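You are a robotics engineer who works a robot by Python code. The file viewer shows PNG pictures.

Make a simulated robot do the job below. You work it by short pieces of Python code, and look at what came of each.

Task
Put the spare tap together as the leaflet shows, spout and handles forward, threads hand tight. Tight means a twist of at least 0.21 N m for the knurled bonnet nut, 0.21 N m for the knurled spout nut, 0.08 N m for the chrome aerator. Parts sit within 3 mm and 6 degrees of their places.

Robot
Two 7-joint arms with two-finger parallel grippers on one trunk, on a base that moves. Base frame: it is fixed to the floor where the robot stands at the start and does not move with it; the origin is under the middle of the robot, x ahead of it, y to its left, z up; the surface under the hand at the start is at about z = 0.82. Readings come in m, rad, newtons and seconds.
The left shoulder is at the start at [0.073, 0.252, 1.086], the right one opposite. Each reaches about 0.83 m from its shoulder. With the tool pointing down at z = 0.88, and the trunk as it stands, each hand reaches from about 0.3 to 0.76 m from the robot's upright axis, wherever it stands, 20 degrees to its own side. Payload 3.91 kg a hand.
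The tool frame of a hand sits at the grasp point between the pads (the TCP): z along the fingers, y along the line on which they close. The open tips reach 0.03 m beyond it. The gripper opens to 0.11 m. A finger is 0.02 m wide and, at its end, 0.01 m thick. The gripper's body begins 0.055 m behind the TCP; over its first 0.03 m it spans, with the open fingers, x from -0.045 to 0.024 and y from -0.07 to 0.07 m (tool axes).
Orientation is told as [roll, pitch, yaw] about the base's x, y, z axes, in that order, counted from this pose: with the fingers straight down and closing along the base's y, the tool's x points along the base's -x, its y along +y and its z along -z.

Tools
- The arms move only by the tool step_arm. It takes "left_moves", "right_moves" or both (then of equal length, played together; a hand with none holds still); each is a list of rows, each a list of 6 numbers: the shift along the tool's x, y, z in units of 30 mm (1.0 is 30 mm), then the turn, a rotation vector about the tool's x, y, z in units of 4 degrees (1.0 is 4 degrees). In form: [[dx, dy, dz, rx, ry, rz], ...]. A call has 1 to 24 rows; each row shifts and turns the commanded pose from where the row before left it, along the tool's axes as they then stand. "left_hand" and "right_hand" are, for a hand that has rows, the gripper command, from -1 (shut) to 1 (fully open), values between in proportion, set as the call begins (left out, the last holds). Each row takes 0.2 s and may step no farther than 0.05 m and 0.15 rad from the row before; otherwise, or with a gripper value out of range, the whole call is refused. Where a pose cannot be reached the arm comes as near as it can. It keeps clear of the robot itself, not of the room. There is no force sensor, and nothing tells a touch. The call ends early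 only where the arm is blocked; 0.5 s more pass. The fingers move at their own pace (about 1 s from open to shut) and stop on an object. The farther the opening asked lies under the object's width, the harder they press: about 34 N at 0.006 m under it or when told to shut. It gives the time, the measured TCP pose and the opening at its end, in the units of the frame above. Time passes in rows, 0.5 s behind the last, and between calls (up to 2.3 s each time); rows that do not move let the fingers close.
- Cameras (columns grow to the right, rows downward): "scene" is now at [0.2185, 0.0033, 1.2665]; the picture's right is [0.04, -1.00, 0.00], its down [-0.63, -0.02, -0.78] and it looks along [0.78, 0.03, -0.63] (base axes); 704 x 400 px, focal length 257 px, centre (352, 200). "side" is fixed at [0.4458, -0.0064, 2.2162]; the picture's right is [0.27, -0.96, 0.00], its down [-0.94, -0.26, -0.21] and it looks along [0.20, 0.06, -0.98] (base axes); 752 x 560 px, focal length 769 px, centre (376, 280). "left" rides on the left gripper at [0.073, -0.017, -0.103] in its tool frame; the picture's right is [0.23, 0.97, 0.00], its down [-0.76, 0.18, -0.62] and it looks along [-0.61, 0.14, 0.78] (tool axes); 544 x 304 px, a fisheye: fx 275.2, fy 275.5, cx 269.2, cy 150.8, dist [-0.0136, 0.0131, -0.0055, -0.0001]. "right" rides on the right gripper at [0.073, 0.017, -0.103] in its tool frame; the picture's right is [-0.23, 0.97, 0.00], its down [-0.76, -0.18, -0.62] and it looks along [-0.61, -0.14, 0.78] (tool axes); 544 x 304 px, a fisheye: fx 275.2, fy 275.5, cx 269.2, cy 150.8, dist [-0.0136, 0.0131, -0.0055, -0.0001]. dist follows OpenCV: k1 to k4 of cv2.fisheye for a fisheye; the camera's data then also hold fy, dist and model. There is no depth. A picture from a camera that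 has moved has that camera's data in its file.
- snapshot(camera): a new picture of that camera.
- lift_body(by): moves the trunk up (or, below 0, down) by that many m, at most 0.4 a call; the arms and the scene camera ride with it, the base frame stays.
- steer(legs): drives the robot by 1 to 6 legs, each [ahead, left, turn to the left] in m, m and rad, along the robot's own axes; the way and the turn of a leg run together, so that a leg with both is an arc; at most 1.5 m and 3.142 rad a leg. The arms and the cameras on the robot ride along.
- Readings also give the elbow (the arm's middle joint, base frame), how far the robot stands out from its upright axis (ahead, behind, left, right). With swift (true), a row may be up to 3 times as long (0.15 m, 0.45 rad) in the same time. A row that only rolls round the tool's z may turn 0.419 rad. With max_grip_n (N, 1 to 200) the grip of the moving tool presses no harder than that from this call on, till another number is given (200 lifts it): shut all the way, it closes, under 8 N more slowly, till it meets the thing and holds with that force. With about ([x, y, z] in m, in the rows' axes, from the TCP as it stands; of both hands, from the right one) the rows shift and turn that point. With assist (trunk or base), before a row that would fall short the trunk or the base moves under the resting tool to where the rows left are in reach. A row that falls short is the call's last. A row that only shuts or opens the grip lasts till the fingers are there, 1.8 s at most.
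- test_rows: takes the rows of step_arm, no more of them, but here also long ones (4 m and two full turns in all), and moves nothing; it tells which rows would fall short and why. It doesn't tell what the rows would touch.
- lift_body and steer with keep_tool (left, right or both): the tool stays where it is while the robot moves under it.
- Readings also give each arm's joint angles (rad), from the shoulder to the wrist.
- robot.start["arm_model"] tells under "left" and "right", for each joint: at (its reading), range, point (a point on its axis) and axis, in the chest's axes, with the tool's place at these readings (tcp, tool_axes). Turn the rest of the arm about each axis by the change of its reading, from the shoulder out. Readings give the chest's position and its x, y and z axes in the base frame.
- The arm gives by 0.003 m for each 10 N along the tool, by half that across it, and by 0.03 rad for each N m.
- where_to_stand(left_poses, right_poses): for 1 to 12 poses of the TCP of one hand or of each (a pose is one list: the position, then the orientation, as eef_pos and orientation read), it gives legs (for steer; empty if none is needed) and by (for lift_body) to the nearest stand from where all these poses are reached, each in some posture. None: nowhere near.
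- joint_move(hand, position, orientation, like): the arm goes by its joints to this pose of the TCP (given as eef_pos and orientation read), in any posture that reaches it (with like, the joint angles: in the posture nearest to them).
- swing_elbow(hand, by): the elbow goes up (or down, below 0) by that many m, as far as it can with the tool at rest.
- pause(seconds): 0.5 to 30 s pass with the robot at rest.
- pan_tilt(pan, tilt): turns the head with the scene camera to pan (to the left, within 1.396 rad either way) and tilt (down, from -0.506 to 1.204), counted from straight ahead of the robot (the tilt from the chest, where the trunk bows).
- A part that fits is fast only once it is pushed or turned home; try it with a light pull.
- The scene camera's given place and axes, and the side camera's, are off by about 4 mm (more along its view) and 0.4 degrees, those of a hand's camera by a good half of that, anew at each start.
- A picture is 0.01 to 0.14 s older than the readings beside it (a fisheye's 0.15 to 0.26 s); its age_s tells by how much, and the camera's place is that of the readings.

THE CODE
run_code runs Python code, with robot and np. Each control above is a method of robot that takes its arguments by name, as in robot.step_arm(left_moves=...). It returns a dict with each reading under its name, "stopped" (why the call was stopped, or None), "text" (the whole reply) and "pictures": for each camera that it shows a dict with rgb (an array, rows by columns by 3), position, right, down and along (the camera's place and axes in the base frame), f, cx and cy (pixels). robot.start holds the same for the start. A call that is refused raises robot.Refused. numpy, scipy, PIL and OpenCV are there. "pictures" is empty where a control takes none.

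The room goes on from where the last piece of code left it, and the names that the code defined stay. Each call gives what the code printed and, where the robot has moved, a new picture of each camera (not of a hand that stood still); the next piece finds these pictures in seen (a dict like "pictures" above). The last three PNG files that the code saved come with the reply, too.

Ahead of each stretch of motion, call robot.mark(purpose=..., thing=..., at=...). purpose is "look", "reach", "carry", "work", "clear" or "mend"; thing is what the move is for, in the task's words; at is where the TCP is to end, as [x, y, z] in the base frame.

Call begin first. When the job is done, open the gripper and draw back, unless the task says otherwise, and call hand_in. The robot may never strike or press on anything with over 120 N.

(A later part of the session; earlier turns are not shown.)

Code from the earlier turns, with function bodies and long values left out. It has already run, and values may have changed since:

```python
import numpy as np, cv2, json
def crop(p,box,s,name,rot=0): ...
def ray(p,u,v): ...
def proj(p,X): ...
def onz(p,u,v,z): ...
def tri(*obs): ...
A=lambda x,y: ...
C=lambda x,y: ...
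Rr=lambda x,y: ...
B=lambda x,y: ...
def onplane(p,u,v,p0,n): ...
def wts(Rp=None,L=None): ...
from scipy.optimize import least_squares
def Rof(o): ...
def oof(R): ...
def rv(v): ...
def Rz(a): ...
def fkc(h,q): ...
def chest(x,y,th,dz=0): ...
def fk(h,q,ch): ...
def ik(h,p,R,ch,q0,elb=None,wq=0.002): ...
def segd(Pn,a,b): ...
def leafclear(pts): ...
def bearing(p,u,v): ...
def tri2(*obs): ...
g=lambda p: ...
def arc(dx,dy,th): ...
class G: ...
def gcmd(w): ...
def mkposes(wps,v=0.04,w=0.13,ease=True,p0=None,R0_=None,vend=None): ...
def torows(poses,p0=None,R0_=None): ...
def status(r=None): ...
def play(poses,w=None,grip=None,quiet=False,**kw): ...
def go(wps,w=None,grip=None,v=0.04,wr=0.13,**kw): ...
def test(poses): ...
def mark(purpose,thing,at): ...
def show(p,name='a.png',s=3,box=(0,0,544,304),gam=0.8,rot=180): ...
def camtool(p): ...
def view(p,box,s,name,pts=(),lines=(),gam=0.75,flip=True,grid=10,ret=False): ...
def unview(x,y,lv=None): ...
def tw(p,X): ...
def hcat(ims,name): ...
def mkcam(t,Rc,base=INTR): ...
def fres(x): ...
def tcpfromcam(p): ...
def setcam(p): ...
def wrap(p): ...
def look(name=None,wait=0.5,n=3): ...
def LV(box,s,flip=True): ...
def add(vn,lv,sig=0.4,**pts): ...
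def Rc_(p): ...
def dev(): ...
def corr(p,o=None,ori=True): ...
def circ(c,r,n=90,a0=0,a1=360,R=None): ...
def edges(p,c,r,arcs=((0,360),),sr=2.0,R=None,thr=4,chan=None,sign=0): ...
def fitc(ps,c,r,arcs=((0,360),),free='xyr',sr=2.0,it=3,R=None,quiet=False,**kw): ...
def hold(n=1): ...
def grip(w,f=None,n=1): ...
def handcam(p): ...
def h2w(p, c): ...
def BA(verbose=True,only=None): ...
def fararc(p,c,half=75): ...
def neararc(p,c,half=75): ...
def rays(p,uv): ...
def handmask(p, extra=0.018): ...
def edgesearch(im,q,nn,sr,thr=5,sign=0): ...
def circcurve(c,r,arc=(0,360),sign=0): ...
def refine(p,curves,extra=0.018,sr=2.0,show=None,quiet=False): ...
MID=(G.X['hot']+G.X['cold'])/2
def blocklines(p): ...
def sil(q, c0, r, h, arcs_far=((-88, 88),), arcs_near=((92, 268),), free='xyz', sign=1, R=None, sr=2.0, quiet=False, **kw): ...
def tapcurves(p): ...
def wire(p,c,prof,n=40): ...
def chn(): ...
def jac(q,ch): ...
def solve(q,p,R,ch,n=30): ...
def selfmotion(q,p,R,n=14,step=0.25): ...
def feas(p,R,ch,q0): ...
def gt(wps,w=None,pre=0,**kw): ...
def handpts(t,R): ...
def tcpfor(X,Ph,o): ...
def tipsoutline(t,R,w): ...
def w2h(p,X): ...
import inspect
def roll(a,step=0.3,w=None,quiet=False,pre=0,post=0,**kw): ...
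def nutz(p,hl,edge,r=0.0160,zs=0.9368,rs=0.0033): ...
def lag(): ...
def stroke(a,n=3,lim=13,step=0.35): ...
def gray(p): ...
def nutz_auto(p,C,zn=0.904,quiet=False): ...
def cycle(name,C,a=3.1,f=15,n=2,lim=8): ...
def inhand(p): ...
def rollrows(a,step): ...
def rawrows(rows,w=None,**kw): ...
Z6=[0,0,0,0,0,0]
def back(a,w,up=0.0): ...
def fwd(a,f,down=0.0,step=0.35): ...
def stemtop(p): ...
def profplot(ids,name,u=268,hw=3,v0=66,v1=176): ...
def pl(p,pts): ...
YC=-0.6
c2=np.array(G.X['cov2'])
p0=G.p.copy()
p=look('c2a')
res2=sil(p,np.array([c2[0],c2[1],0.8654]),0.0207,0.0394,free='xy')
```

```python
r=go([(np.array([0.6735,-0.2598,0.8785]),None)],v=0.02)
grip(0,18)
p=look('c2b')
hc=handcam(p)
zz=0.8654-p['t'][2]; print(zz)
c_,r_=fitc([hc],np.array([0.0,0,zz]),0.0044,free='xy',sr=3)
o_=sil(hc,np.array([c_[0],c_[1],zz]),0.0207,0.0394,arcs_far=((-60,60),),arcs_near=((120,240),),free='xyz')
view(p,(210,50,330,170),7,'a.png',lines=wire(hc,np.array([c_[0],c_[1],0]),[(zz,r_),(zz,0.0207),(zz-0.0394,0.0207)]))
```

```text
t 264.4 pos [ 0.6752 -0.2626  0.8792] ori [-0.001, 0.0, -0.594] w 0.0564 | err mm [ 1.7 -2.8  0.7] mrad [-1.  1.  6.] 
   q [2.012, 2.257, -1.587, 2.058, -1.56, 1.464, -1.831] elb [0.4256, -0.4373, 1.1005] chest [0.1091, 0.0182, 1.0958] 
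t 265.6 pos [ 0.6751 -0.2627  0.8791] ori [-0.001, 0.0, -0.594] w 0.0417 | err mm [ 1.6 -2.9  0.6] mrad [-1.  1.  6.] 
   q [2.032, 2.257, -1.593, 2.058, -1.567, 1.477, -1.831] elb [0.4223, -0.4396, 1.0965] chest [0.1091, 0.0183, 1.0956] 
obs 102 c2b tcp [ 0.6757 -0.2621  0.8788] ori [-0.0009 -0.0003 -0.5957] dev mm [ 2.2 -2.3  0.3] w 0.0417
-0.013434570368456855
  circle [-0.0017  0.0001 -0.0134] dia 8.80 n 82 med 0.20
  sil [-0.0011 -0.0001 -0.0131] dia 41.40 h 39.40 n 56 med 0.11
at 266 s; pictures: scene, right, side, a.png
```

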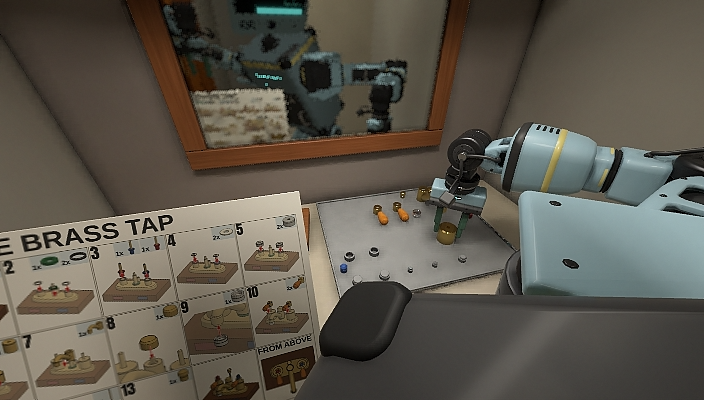

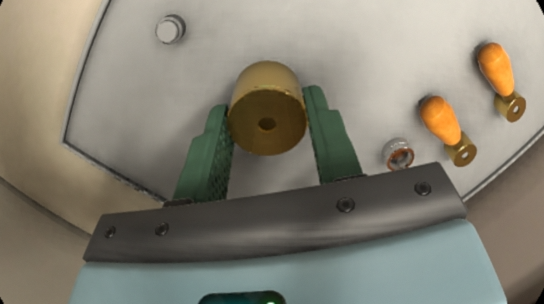

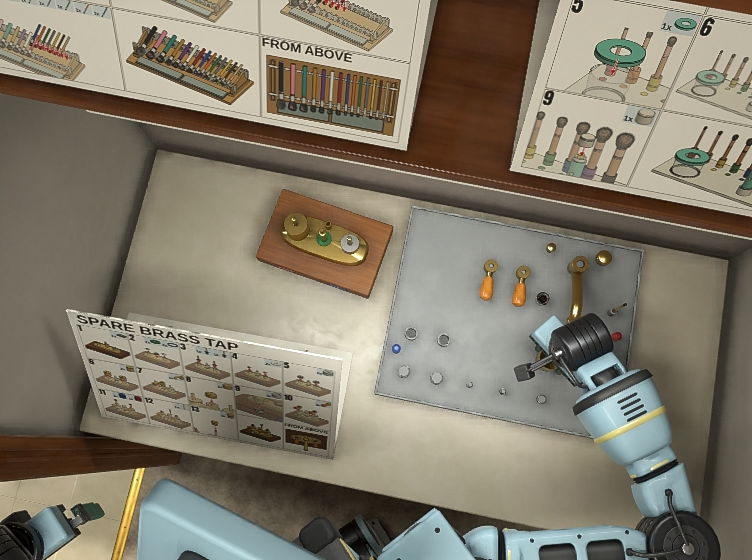

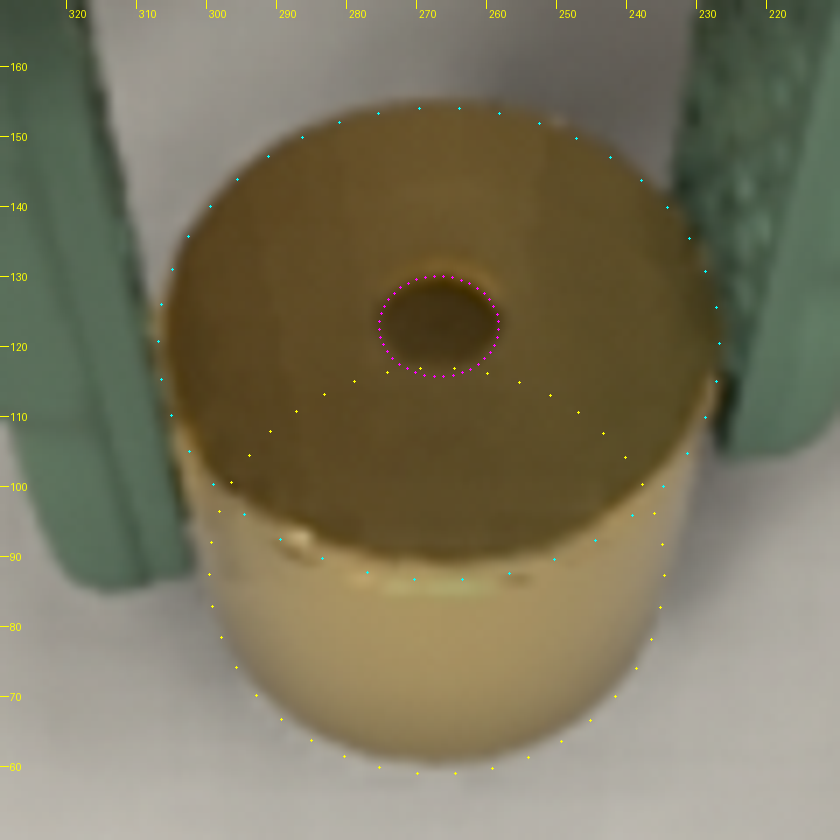

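```python
cc=np.array([-0.0008,0.0,-0.0136])
p0=G.p.copy()
tg=tcpfor(np.array([0.7705,0.1339,0.9375+0.006]),cc,[0,0,YC]); print(tg)
mark('carry','brass cover',[tg[0],tg[1],0.922])
cm=tg+[-0.0003,0.0003,0]
wps=[(p0+[0,0,0.045],None),(np.array([0.70,-0.15,0.965]),None),(np.array([0.75,0.04,1.003]),None),(np.array([cm[0]-0.002,cm[1]-0.012,1.005]),None),(np.array([cm[0],cm[1],0.992]),None),(np.array([cm[0],cm[1],0.957]),None)]
r=gt(wps)
p=look('c2c')
G.tap.update(hotbase=False,coldbase=False)
refine(p,tapcurves(p),extra=0.03)
print(p['t'],p['tr'])
view(p,(190,50,350,190),6,'a.png',lines=wire(p,np.array([0.7705,0.1339,0]),[(0.9375,0.0037),(0.8697,0.0125)]))
```

```text
[0.7712 0.1334 0.9571]
t 269.5 pos [0.7703 0.1329 0.9604] ori [-0.001, -0.002, -0.594] w 0.0417 | err mm [-0.6 -0.8  3.4] mrad [-2. -1.  6.] 
   q [1.941, 1.049, -1.15, 1.429, -1.695, 1.838, -1.285] elb [0.6511, -0.1422, 1.0709] chest [0.1074, 0.0188, 1.1008] 
obs 103 c2c tcp [0.7706 0.1344 0.959 ] ori [-0.0006  0.0003 -0.5949] dev mm [-0.3  0.6  2. ] w 0.0417
  refine [ 0.7 -0.4 -0.9 -1.   0.6  0.8] n 74 med 0.15 bias [(0, 2, 0.06), (1, 24, 0.18), (2, 18, -0.04), (3, 10, 0.11), (4, 20, -0.17)]
[0.7706 0.1344 0.959 ] [0.7713 0.134  0.958 ]
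at 270 s; pictures: scene, right, side, a.png
```

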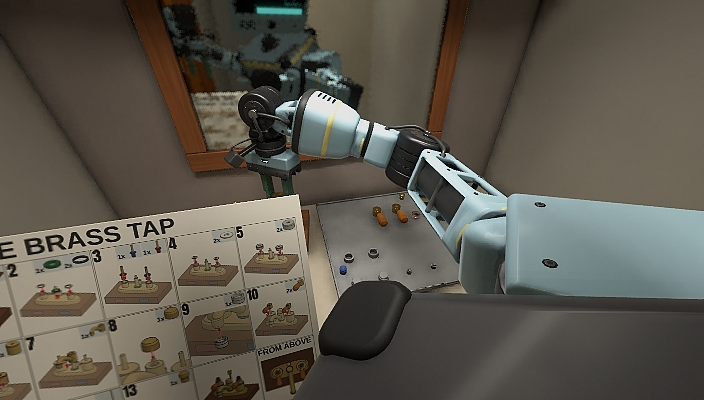

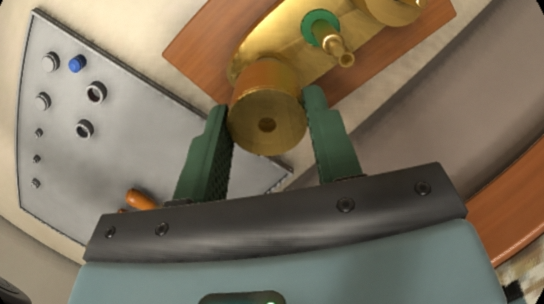

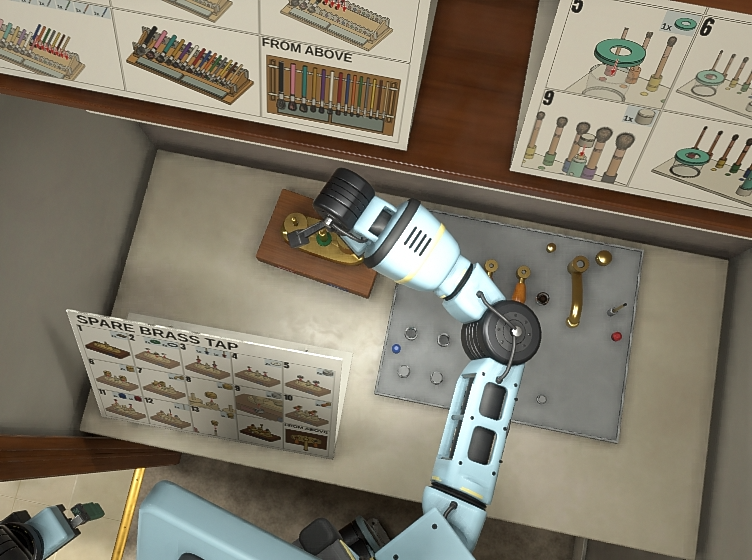

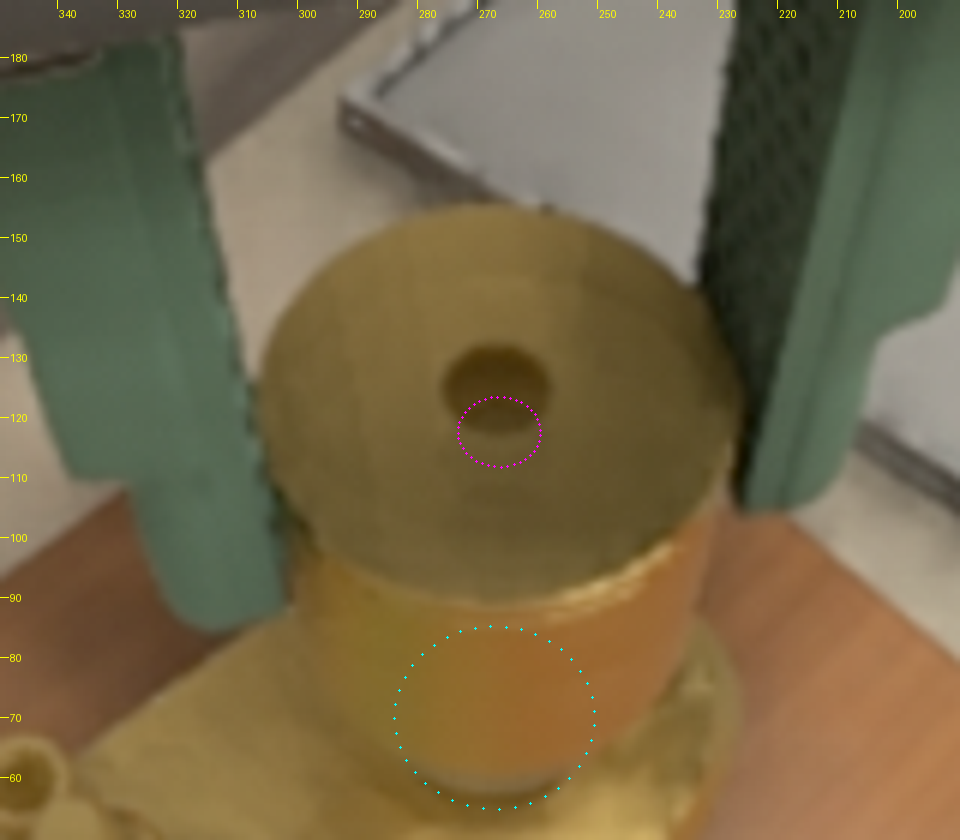

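```python
p0=G.p.copy()
r=go([(p0+[-0.0002,-0.0004,-0.0105],None)],v=0.005)
p=look('c2d')
refine(p,tapcurves(p),extra=0.03)
print(p['tr'],G.p)
view(p,(190,50,350,190),5,'a.png')
if p['tr'][2]-G.p[2]<0.0025:
    p0=G.p.copy()
    r=go([(p0+[0,0,-0.018],None),(p0+[0,0,-0.0285],None)],v=0.007)
    p=look('c2e'); refine(p,tapcurves(p),extra=0.03); print(p['tr'],G.p)
    view(p,(190,50,350,190),5,'b.png')
```

```text
t 271.0 pos [0.7698 0.1325 0.9487] ori [-0.001, 0.0, -0.594] w 0.0417 | err mm [-0.9 -0.8  2.2] mrad [-1.  1.  6.] 
   q [1.918, 1.054, -1.154, 1.435, -1.698, 1.813, -1.285] elb [0.6492, -0.1438, 1.067] chest [0.1075, 0.0187, 1.1008] 
obs 104 c2d tcp [0.77  0.133 0.948] ori [-0.003   0.0012 -0.5958] dev mm [-0.6 -0.4  1.5] w 0.0417
  refine [ 1.6  0.5 -1.2  0.4 -0.5  0.7] n 73 med 0.16 bias [(0, 3, -0.14), (1, 24, 0.08), (2, 16, 0.1), (3, 10, 0.19), (4, 20, -0.19)]
[0.7716 0.1334 0.9468] [0.7707 0.1333 0.9465]
t 273.0 pos [0.7702 0.1322 0.9221] ori [0.0, 0.0, -0.594] w 0.0417 | err mm [-0.5 -1.1  4.1] mrad [0. 0. 6.] 
   q [1.868, 1.063, -1.162, 1.445, -1.71, 1.758, -1.286] elb [0.652, -0.1468, 1.0589] chest [0.107, 0.0186, 1.1009] 
obs 105 c2e tcp [0.7705 0.1325 0.9218] ori [ 0.0012 -0.0009 -0.5956] dev mm [-0.1 -0.8  3.8] w 0.0417
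  refine [ 0.9  0.  -0.8 -0.2  1.7  0.8] n 87 med 0.19 bias [(0, 5, -0.08), (1, 30, 0.17), (2, 21, -0.05), (3, 11, 0.04), (4, 20, -0.3)]
[0.7714 0.1326 0.9211] [0.7707 0.1333 0.918 ]
at 274 s; pictures: scene, right, side, a.png, b.png
```

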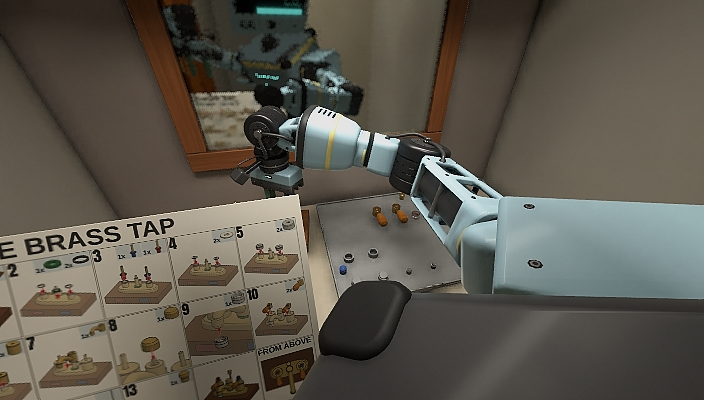

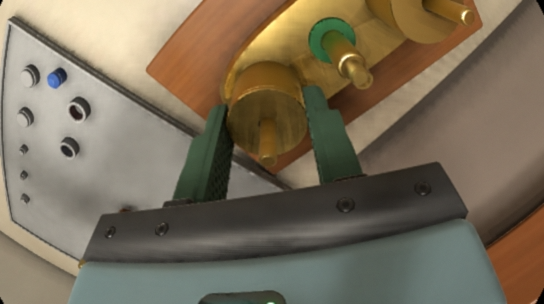

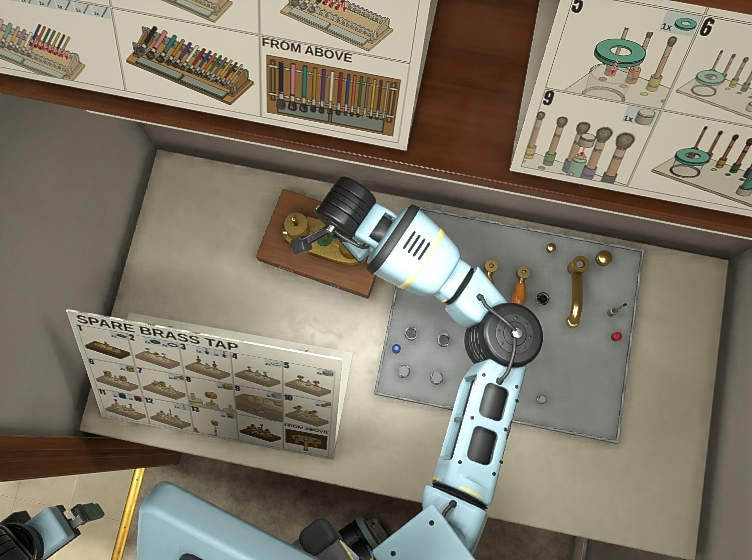

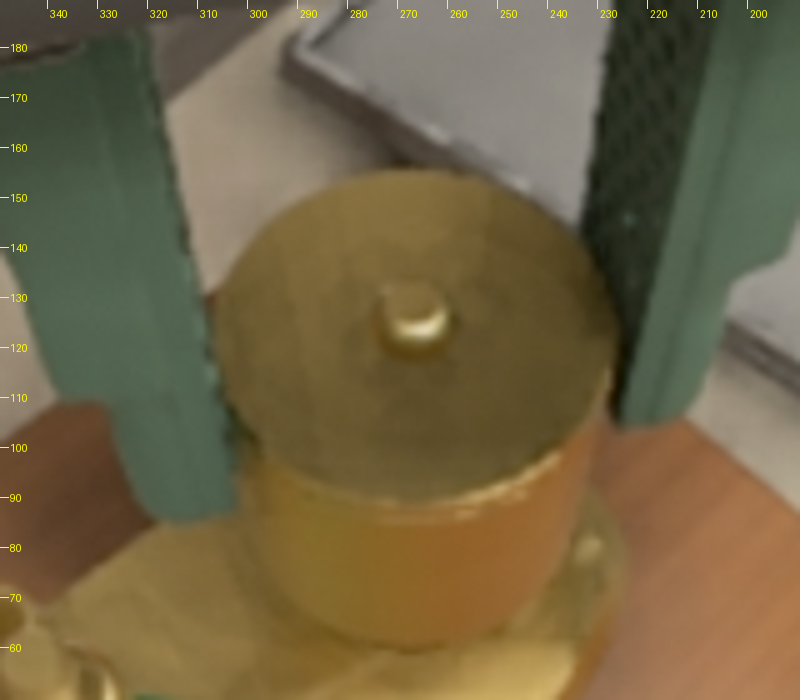

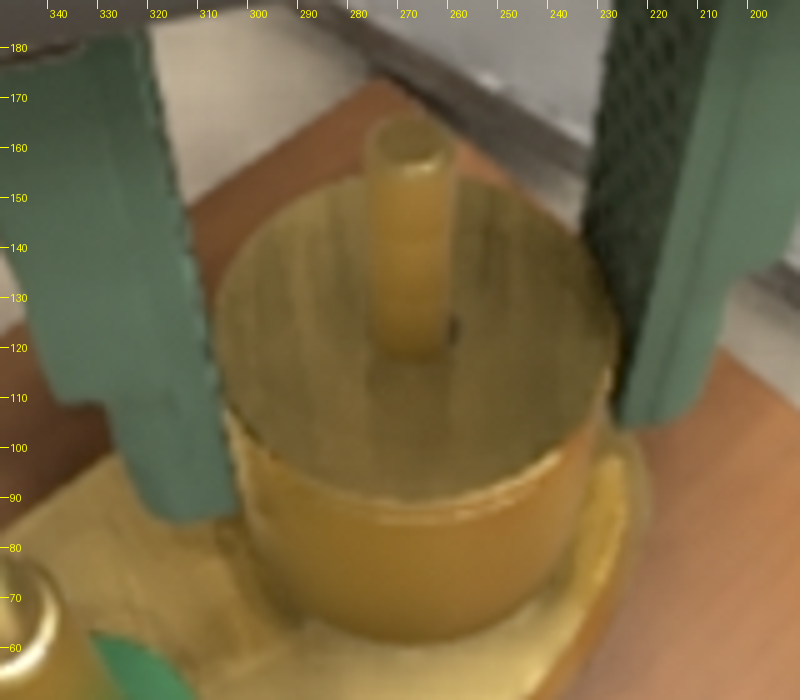

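```python
mark('clear','brass cover',[G.p[0],G.p[1],0.975])
rawrows([Z6],w=0.050)
print({k:np.round(v,4).tolist() for k,v in G.X.items()})
sp=np.array([0.8526,-0.274,0.866])
mark('reach','spout',[sp[0],sp[1],0.882])
p0=G.p.copy()
YS=-0.07
r=gt([(p0+[0,0,0.045],None),(np.array([0.775,0.11,0.985]),[0,0,-0.56]),(np.array([0.815,-0.1,0.975]),[0,0,-0.3]),(np.array([0.845,-0.255,0.95]),[0,0,-0.1]),(np.array([sp[0],sp[1],0.922]),[0,0,YS])],v=0.045,w=0.044)
p=look('spa')
view(p,(150,0,390,190),5,'a.png')
```

```text
{'aer': [0.7792, -0.2267, 0.8399], 'blk1': [0.5858, -0.0166, 0.836], 'blk2': [0.5893, -0.0764, 0.836], 'blockFR': [0.8352, 0.0713, 0.8509], 'blockNR': [0.6973, 0.0807, 0.8509], 'blockNRb': [0.7015, 0.0838, 0.8184], 'bluecap': [0.6207, 0.0072, 0.8426], 'bluefl': [0.6602, -0.0705, 0.8492], 'bluestem': [0.6587, -0.0714, 0.8907], 'cold': [0.7706, 0.1337, 0.8927], 'cov1': [0.8056, -0.0396, 0.8654], 'cov2': [0.6741, -0.2599, 0.8654], 'green': [0.6249, -0.122, 0.8302], 'h1': [0.8126, -0.1213, 0.8453], 'h2': [0.8167, -0.1806, 0.8453], 'hot': [0.7777, 0.2358, 0.8928], 'knob': [0.8758, -0.2203, 0.8434], 'nut1': [0.7124, -0.0337, 0.8414], 'nut2': [0.7062, -0.1932, 0.8414], 'post': [0.7737, 0.1847, 0.9258], 'redcap': [0.7462, -0.3698, 0.8425], 'redfl': [0.6574, -0.0099, 0.8466], 'redstem': [0.6547, -0.0116, 0.8907], 'rodsock': [0.7971, 0.1818, 0.8905], 'rodtop': [0.789, -0.354, 0.9128], 's1': [0.5933, -0.1361, 0.8359], 's2': [0.5971, -0.1955, 0.8359], 's3': [0.6025, -0.2654, 0.8358], 'sphub': [0.8525, -0.2739, 0.8665], 'spnut': [0.8847, -0.3189, 0.8383], 'trayFL': [0.8891, 0.0475, 0.8279], 'trayFR': [0.9196, -0.3895, 0.8264], 'trayNL': [0.5345, 0.0231, 0.8285], 'trayNR': [0.5649, -0.4148, 0.8276], 'wash1': [0.6668, -0.3251, 0.8266], 'wash2': [0.8947, -0.3607, 0.8266], 'blockFL':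 [0.8512, 0.2886, 0.8509], 'blockNL': [0.7135, 0.2982, 0.8509]}
t 277.2 pos [ 0.8551 -0.2758  0.9233] ori [0.002, 0.0, -0.066] w 0.0437 | err mm [ 2.5 -1.8  1.3] mrad [ 2. -0.  4.] 
   q [1.775, 1.794, -1.283, 1.229, -1.491, 1.564, -2.717] elb [0.5551, -0.3572, 1.115] chest [0.1075, 0.0187, 1.1004] 
obs 106 spa tcp [ 0.8534 -0.276   0.9222] ori [ 0.0016  0.0003 -0.0652] dev mm [ 0.8 -2.   0.2] w 0.0437
at 278 s; pictures: scene, right, side, a.png
```

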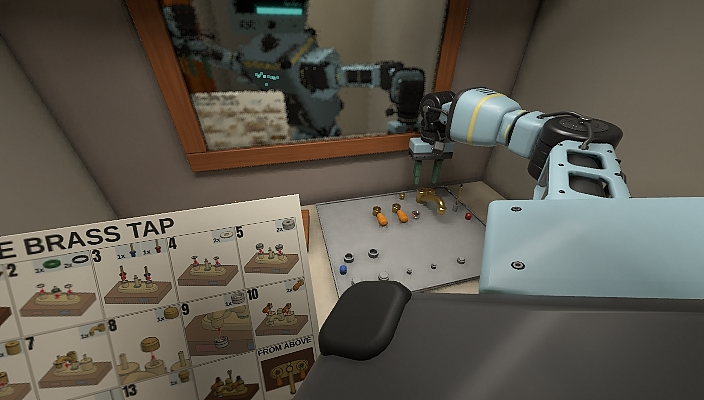

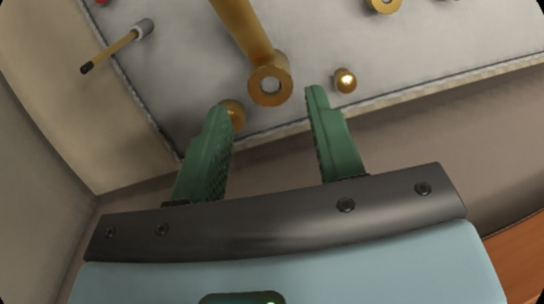

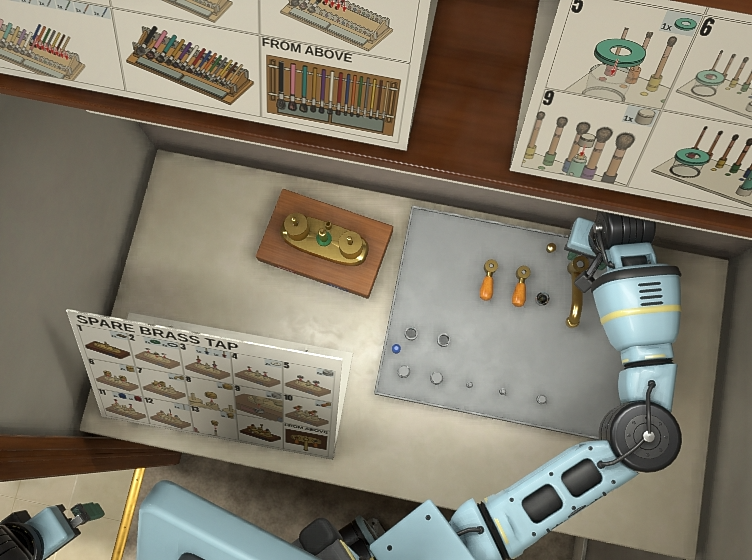

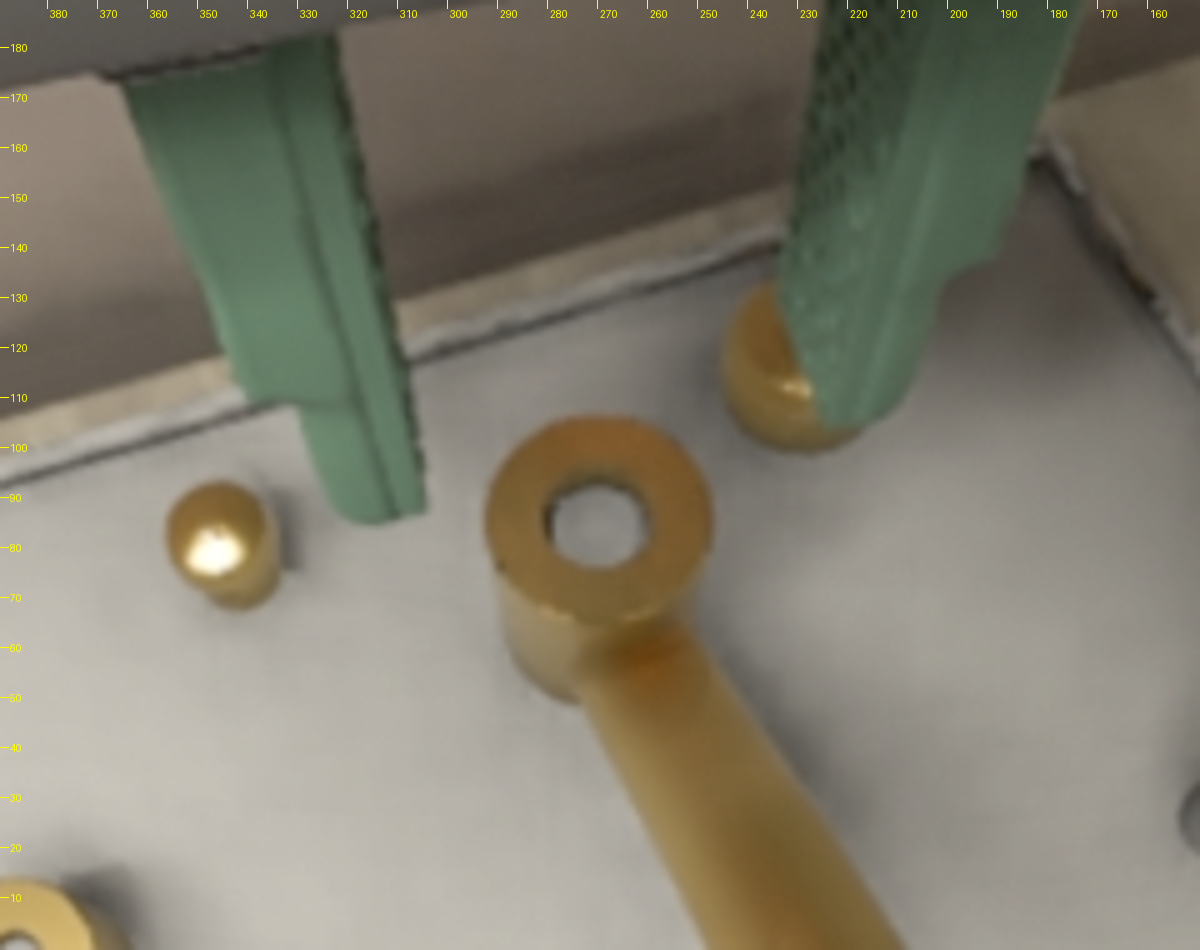

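```python
p=G.obs[-1]
ch_,rh=fitc([p],np.array([0.8525,-0.2739,0.8665]),0.0145,arcs=((-100,100),),free='xyr',sr=3)
cb_,rb=fitc([p],ch_,0.0073,arcs=((100,260),),free='r',sr=3)
print(ch_,rh,cb_,rb)
best=[]
for i,o in enumerate(G.obs):
    try:
        u=proj(o,np.array([0.74,-0.274,0.845])); u2=proj(o,np.array([0.85,-0.274,0.86]))
    except Exception as e: continue
    d=np.linalg.norm(np.array(o['position'])-[0.76,-0.274,0.85])
    if 10<u[0]<534 and 5<u[1]<230 and d<0.36: print(i,o['name'],np.round(u),np.round(u2),round(d,3))
sdp=robot.snapshot(camera='side')['pictures']['side']
scp=robot.snapshot(camera='scene')['pictures']['scene']
view(scp,(400,170,480,230),12,'b.png',flip=False,grid=5)
view(sdp,(540,240,630,340),10,'c.png',flip=False,grid=5)
```

```text
circle [ 0.8516 -0.2739  0.8665] dia 29.63 n 50 med 0.15
  circle [ 0.8516 -0.2739  0.8665] dia 14.47 n 32 med 0.18
[ 0.8516 -0.2739  0.8665] 0.014814386358607604 [ 0.8516 -0.2739  0.8665] 0.007235813970610944
30 blue low [ 94. 218.] [145. 281.] 0.314
34 after restand [289. 120.] [329. 200.] 0.268
35 pre wash1 [393. 174.] [417. 257.] 0.2
36 wash1 gripped [393. 178.] [417. 261.] 0.196
37 wash1 lifted [369. 133.] [400. 220.] 0.225
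53 n1a [ 48. 179.] [101. 252.] 0.322
54 n1b [ 35. 203.] [ 94. 275.] 0.311
81 n2a [176. 158.] [223. 251.] 0.22
82 n2b [164. 189.] [220. 280.] 0.201
95 c1a [ 88. 196.] [164. 250.] 0.339
96 c1b [ 75. 220.] [156. 276.] 0.323
101 c2a [317. 140.] [388. 209.] 0.23
102 c2b [323. 172.] [398. 240.] 0.204
at 278 s; pictures: b.png, c.png
```

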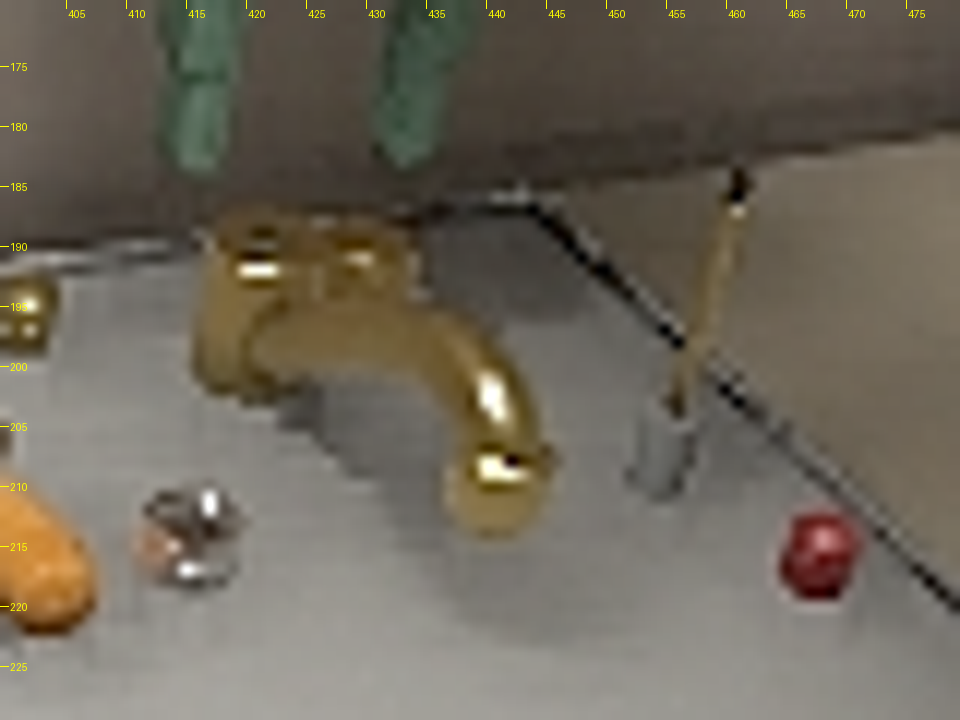

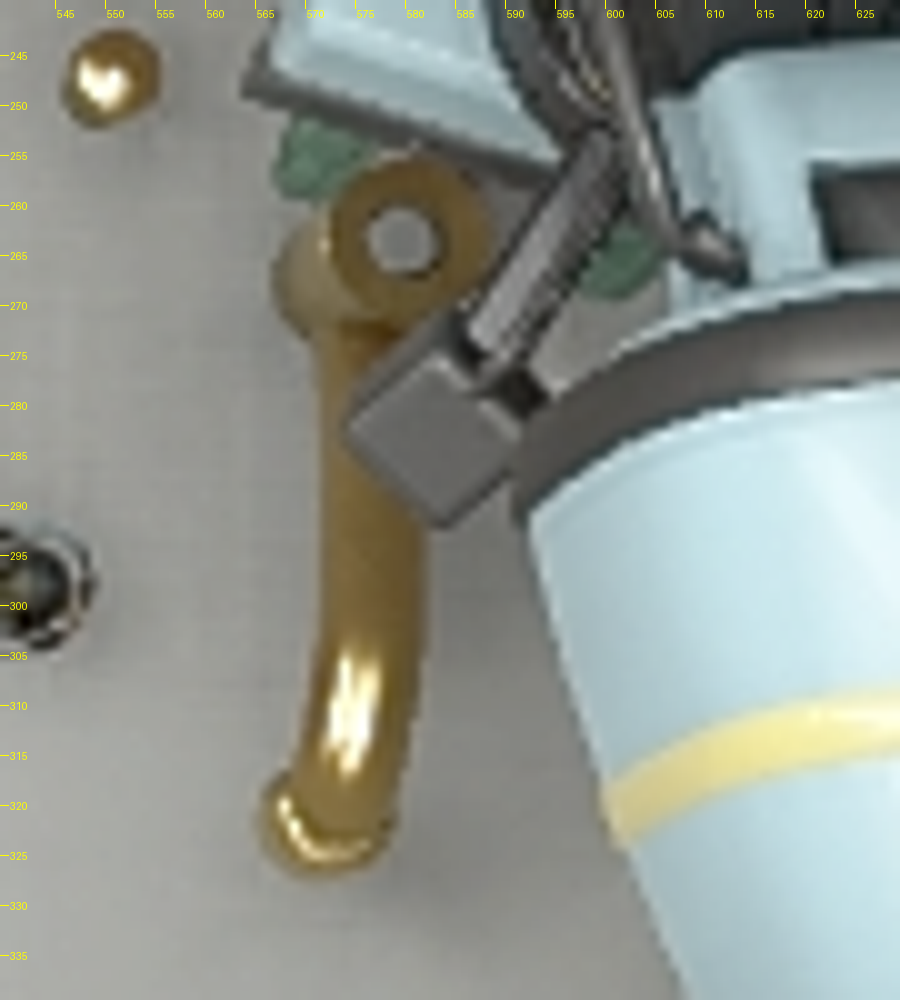

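```python
a=view(G.obs[34],(250,80,380,215),5,'x.png',ret=True)
b=view(G.obs[35],(350,130,480,265),5,'x.png',ret=True)
hcat([a,b],'a.png')
a=view(G.obs[81],(120,140,230,250),5,'x.png',ret=True)
b=view(G.obs[53],(0,170,110,280),5,'x.png',ret=True)
c=view(G.obs[101],(280,130,360,240),5,'x.png',ret=True)
hcat([a,b,c],'b.png')
```

```text
at 278 s; pictures: a.png, b.png
```

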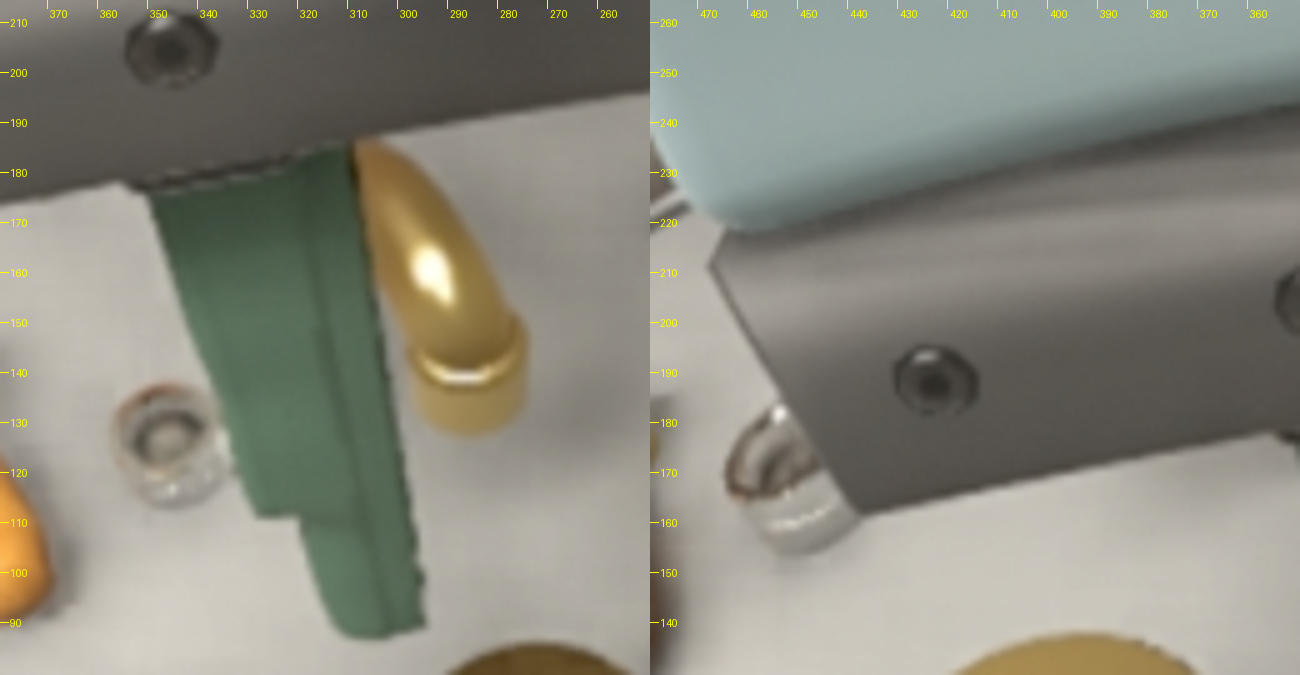

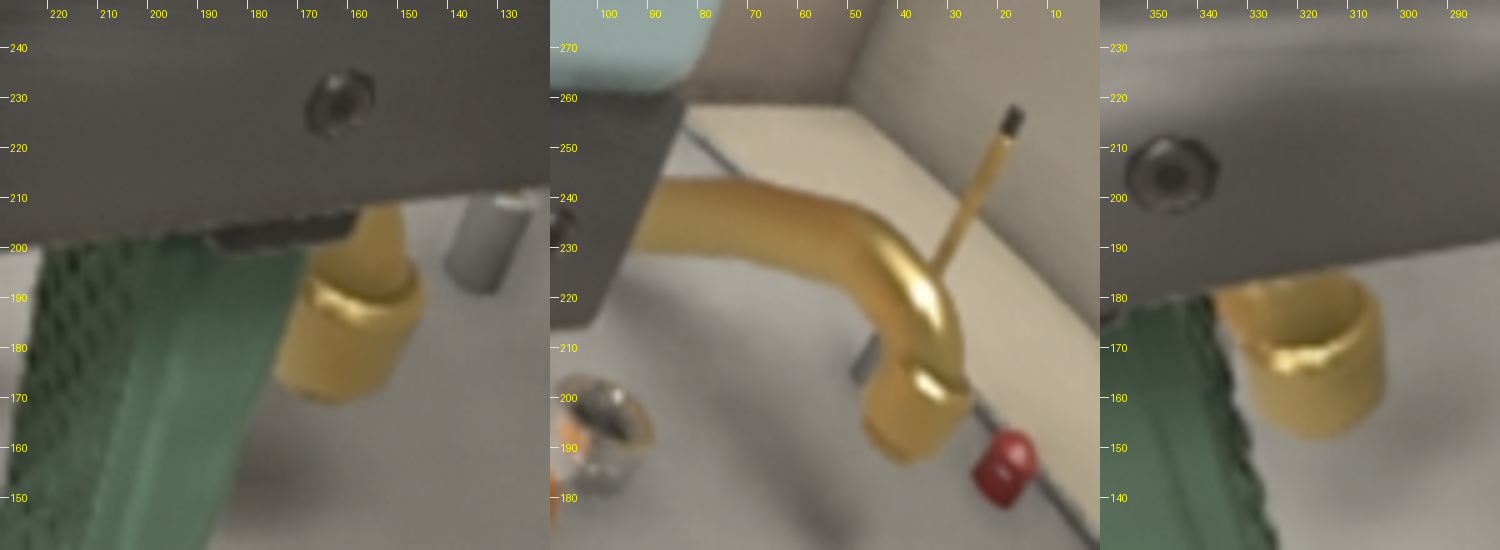

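```python
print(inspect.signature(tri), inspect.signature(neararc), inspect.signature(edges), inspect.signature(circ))
def triang(lst):
    A=np.zeros((3,3));b=np.zeros(3)
    rs=[]
    for p,u,v in lst:
        o=np.array(p['position']); d=onz(p,u,v,o[2]-0.1)-o; d/=np.linalg.norm(d)
        M=np.eye(3)-np.outer(d,d); A+=M; b+=M@o; rs.append((o,d))
    X=np.linalg.solve(A,b)
    return X,[round(1000*np.linalg.norm(np.cross(X-o,d)),2) for o,d in rs]
# centre of outlet bottom (approx)
print(triang([(G.obs[34],285.5,136.8),(G.obs[81],163,177.5),(G.obs[53],38.5,194),(G.obs[101],316,162)]))
X0=triang([(G.obs[34],285.5,136.8),(G.obs[81],163,177.5),(G.obs[53],38.5,194),(G.obs[101],316,162)])[0]
def cylfit(obs,X0,r0,pts):
    # pts: list of (obs idx, u, v) on bottom circle
    def f(x):
        res=[]
        for i,u,v in pts:
            P=onz(G.obs[i],u,v,x[2]); res.append((np.linalg.norm(P[:2]-x[:2])-x[3])*1000)
        return res
    s=least_squares(f,np.r_[X0,r0],x_scale=1e-3); return s.x,np.round(s.fun,2)
pts=[(34,285.5,127.4),(34,294,130.5),(34,277,130.7),(34,297,136),(34,274.3,136),(81,163,168.8),(81,172,172.5),(81,154,172.5),(81,174.6,177),(53,37.5,187),(53,44.5,191.5),(53,32,190),(53,46.8,197),(101,316,151.8),(101,326,156.5),(101,306,156.5),(101,302.7,163)]
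x,res=cylfit(None,X0,0.011,pts); print(x,res)
ims=[]
for i,box in ((34,(255,110,335,200)),(81,(125,150,205,240)),(53,(10,170,90,260)),(101,(280,130,360,220))):
    ims.append(view(G.obs[i],box,4,'x.png',ret=True,lines=wire(G.obs[i],np.array([x[0],x[1],0]),[(x[2],x[3]),(x[2]+0.017,x[3])])))
hcat(ims,'a.png')
```

```text
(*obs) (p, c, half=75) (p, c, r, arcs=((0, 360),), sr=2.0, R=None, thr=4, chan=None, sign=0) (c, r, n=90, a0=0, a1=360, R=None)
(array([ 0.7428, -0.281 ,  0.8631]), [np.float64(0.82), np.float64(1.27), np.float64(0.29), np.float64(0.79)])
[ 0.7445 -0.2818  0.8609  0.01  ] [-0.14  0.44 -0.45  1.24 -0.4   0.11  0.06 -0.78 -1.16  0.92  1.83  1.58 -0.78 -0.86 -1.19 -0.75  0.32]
at 278 s; pictures: a.png
```

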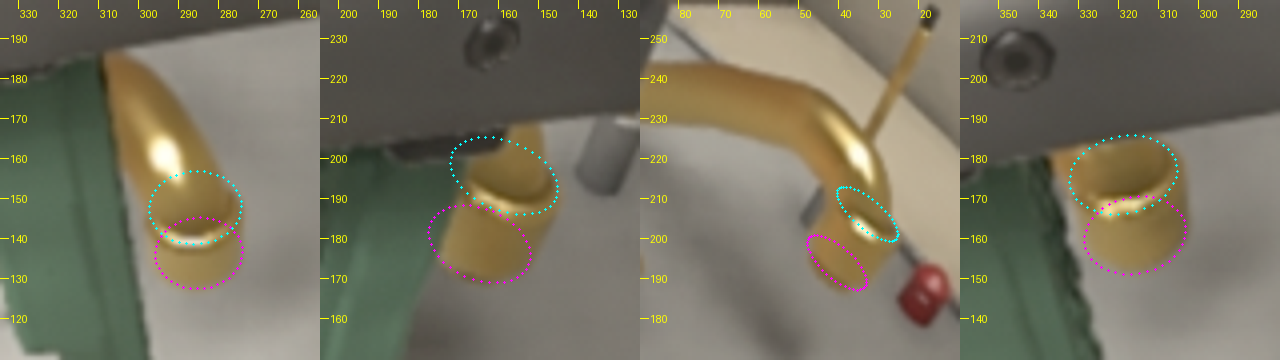

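```python
p=G.obs[-1]
d=np.array([0.8516,-0.2739,0.8825])-p['t']
r=gt([(G.p+d+[-0.0005,-0.0005,0],[0,0,0.05])],v=0.02)
grip(0,30)
p=look('spb')
hc=handcam(p)
zz=0.8665-p['t'][2]; print(zz)
c_,r_=fitc([hc],np.array([0.0,0,zz]),0.0148,arcs=((-65,65),(120,160)),free='xyz',sr=3)
c2_,r2_=fitc([hc],np.array([c_[0],c_[1],zz]),0.00724,arcs=((100,260),),free='xy',sr=3)
view(p,(190,0,340,170),6,'a.png',lines=wire(hc,np.array([c2_[0],c2_[1],0]),[(zz,0.00724),(zz,0.0148),(zz-0.0405,0.0148)]))
```

```text
t 278.9 pos [ 0.8514 -0.2747  0.8827] ori [-0.001, 0.0, 0.052] w 0.0437 | err mm [ 1.1 -2.3  0.4] mrad [-1. -0.  2.] 
   q [1.82, 1.791, -1.447, 1.251, -1.466, 1.449, -2.822] elb [0.5546, -0.3574, 1.108] chest [0.1075, 0.0174, 1.1029] 
t 279.6 pos [ 0.8515 -0.2742  0.8828] ori [-0.001, 0.0, 0.052] w 0.0296 | err mm [ 1.2 -1.8  0.5] mrad [-1. -0.  2.] 
   q [1.819, 1.791, -1.445, 1.251, -1.466, 1.449, -2.822] elb [0.5541, -0.3559, 1.1075] chest [0.1075, 0.0175, 1.1028] 
obs 107 spb tcp [ 0.8507 -0.2734  0.8829] ori [ 0.0001 -0.0013  0.0526] dev mm [ 0.4 -1.   0.5] w 0.0291
-0.016392973556941137
  circle [ 0.0026 -0.0005 -0.0173] dia 29.60 n 42 med 0.11
  circle [ 0.0016 -0.0003 -0.0164] dia 14.48 n 39 med 0.20
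at 280 s; pictures: scene, right, side, a.png
```

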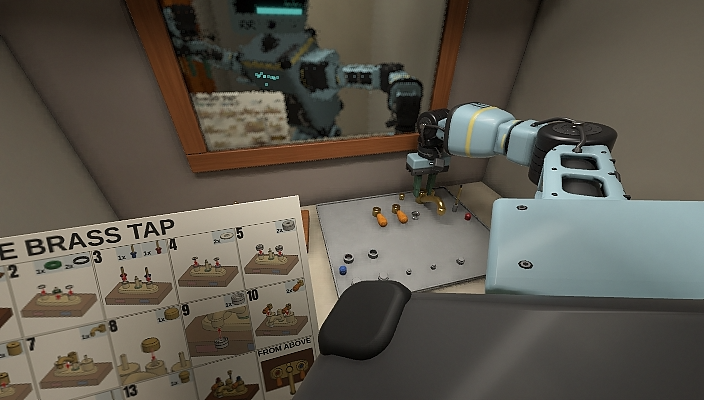

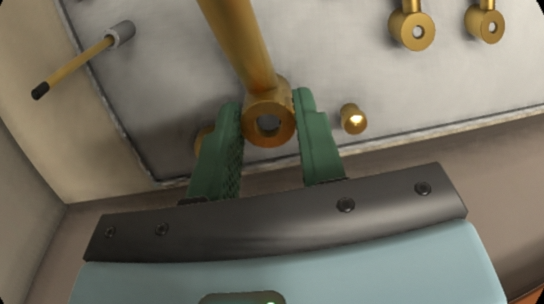

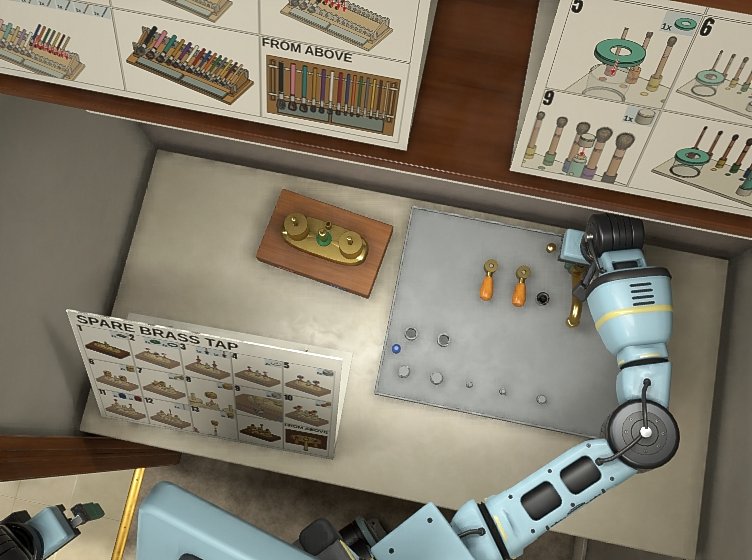

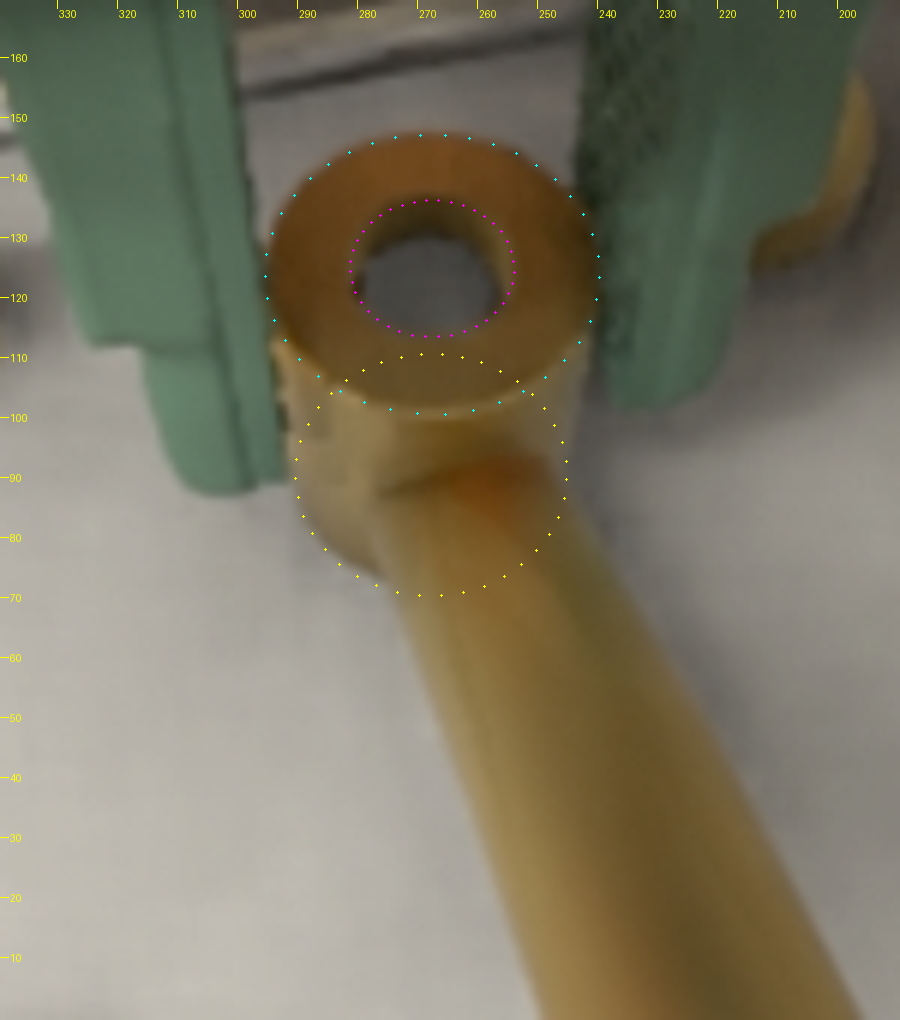

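```python
cs=np.array([0.0019,-0.0003,-0.0166])
mark('carry','spout',[MID[0],MID[1],0.931])
p0=G.p.copy()
r=gt([(p0+[0,0,0.048],None)],v=0.012)
p=look('spc')
hc=handcam(p)
c2_,r2_=fitc([hc],cs,0.00724,arcs=((100,260),),free='xy',sr=3)
a=view(G.obs[-2],(190,0,340,170),4,'a.png',ret=True)
b=view(p,(190,0,340,170),4,'a.png',ret=True,lines=wire(hc,np.array([c2_[0],c2_[1],0]),[(zz,0.00724),(zz,0.0148),(zz-0.039,0.0148)]))
hcat([a,b],'a.png')
```

```text
t 281.6 pos [ 0.8508 -0.2741  0.9307] ori [0.001, -0.002, 0.052] w 0.0291 | err mm [ 0.5 -1.7  0.4] mrad [ 1. -2.  2.] 
   q [1.859, 1.799, -1.307, 1.25, -1.525, 1.609, -2.82] elb [0.5545, -0.3586, 1.1071] chest [0.1095, 0.018, 1.0989] 
obs 108 spc tcp [ 0.8508 -0.275   0.9289] ori [ 0.0015 -0.0036  0.0501] dev mm [ 0.5 -2.6 -1.4] w 0.0291
  circle [ 0.0017 -0.0004 -0.0166] dia 14.48 n 14 med 0.11
at 282 s; pictures: scene, right, side, a.png
```

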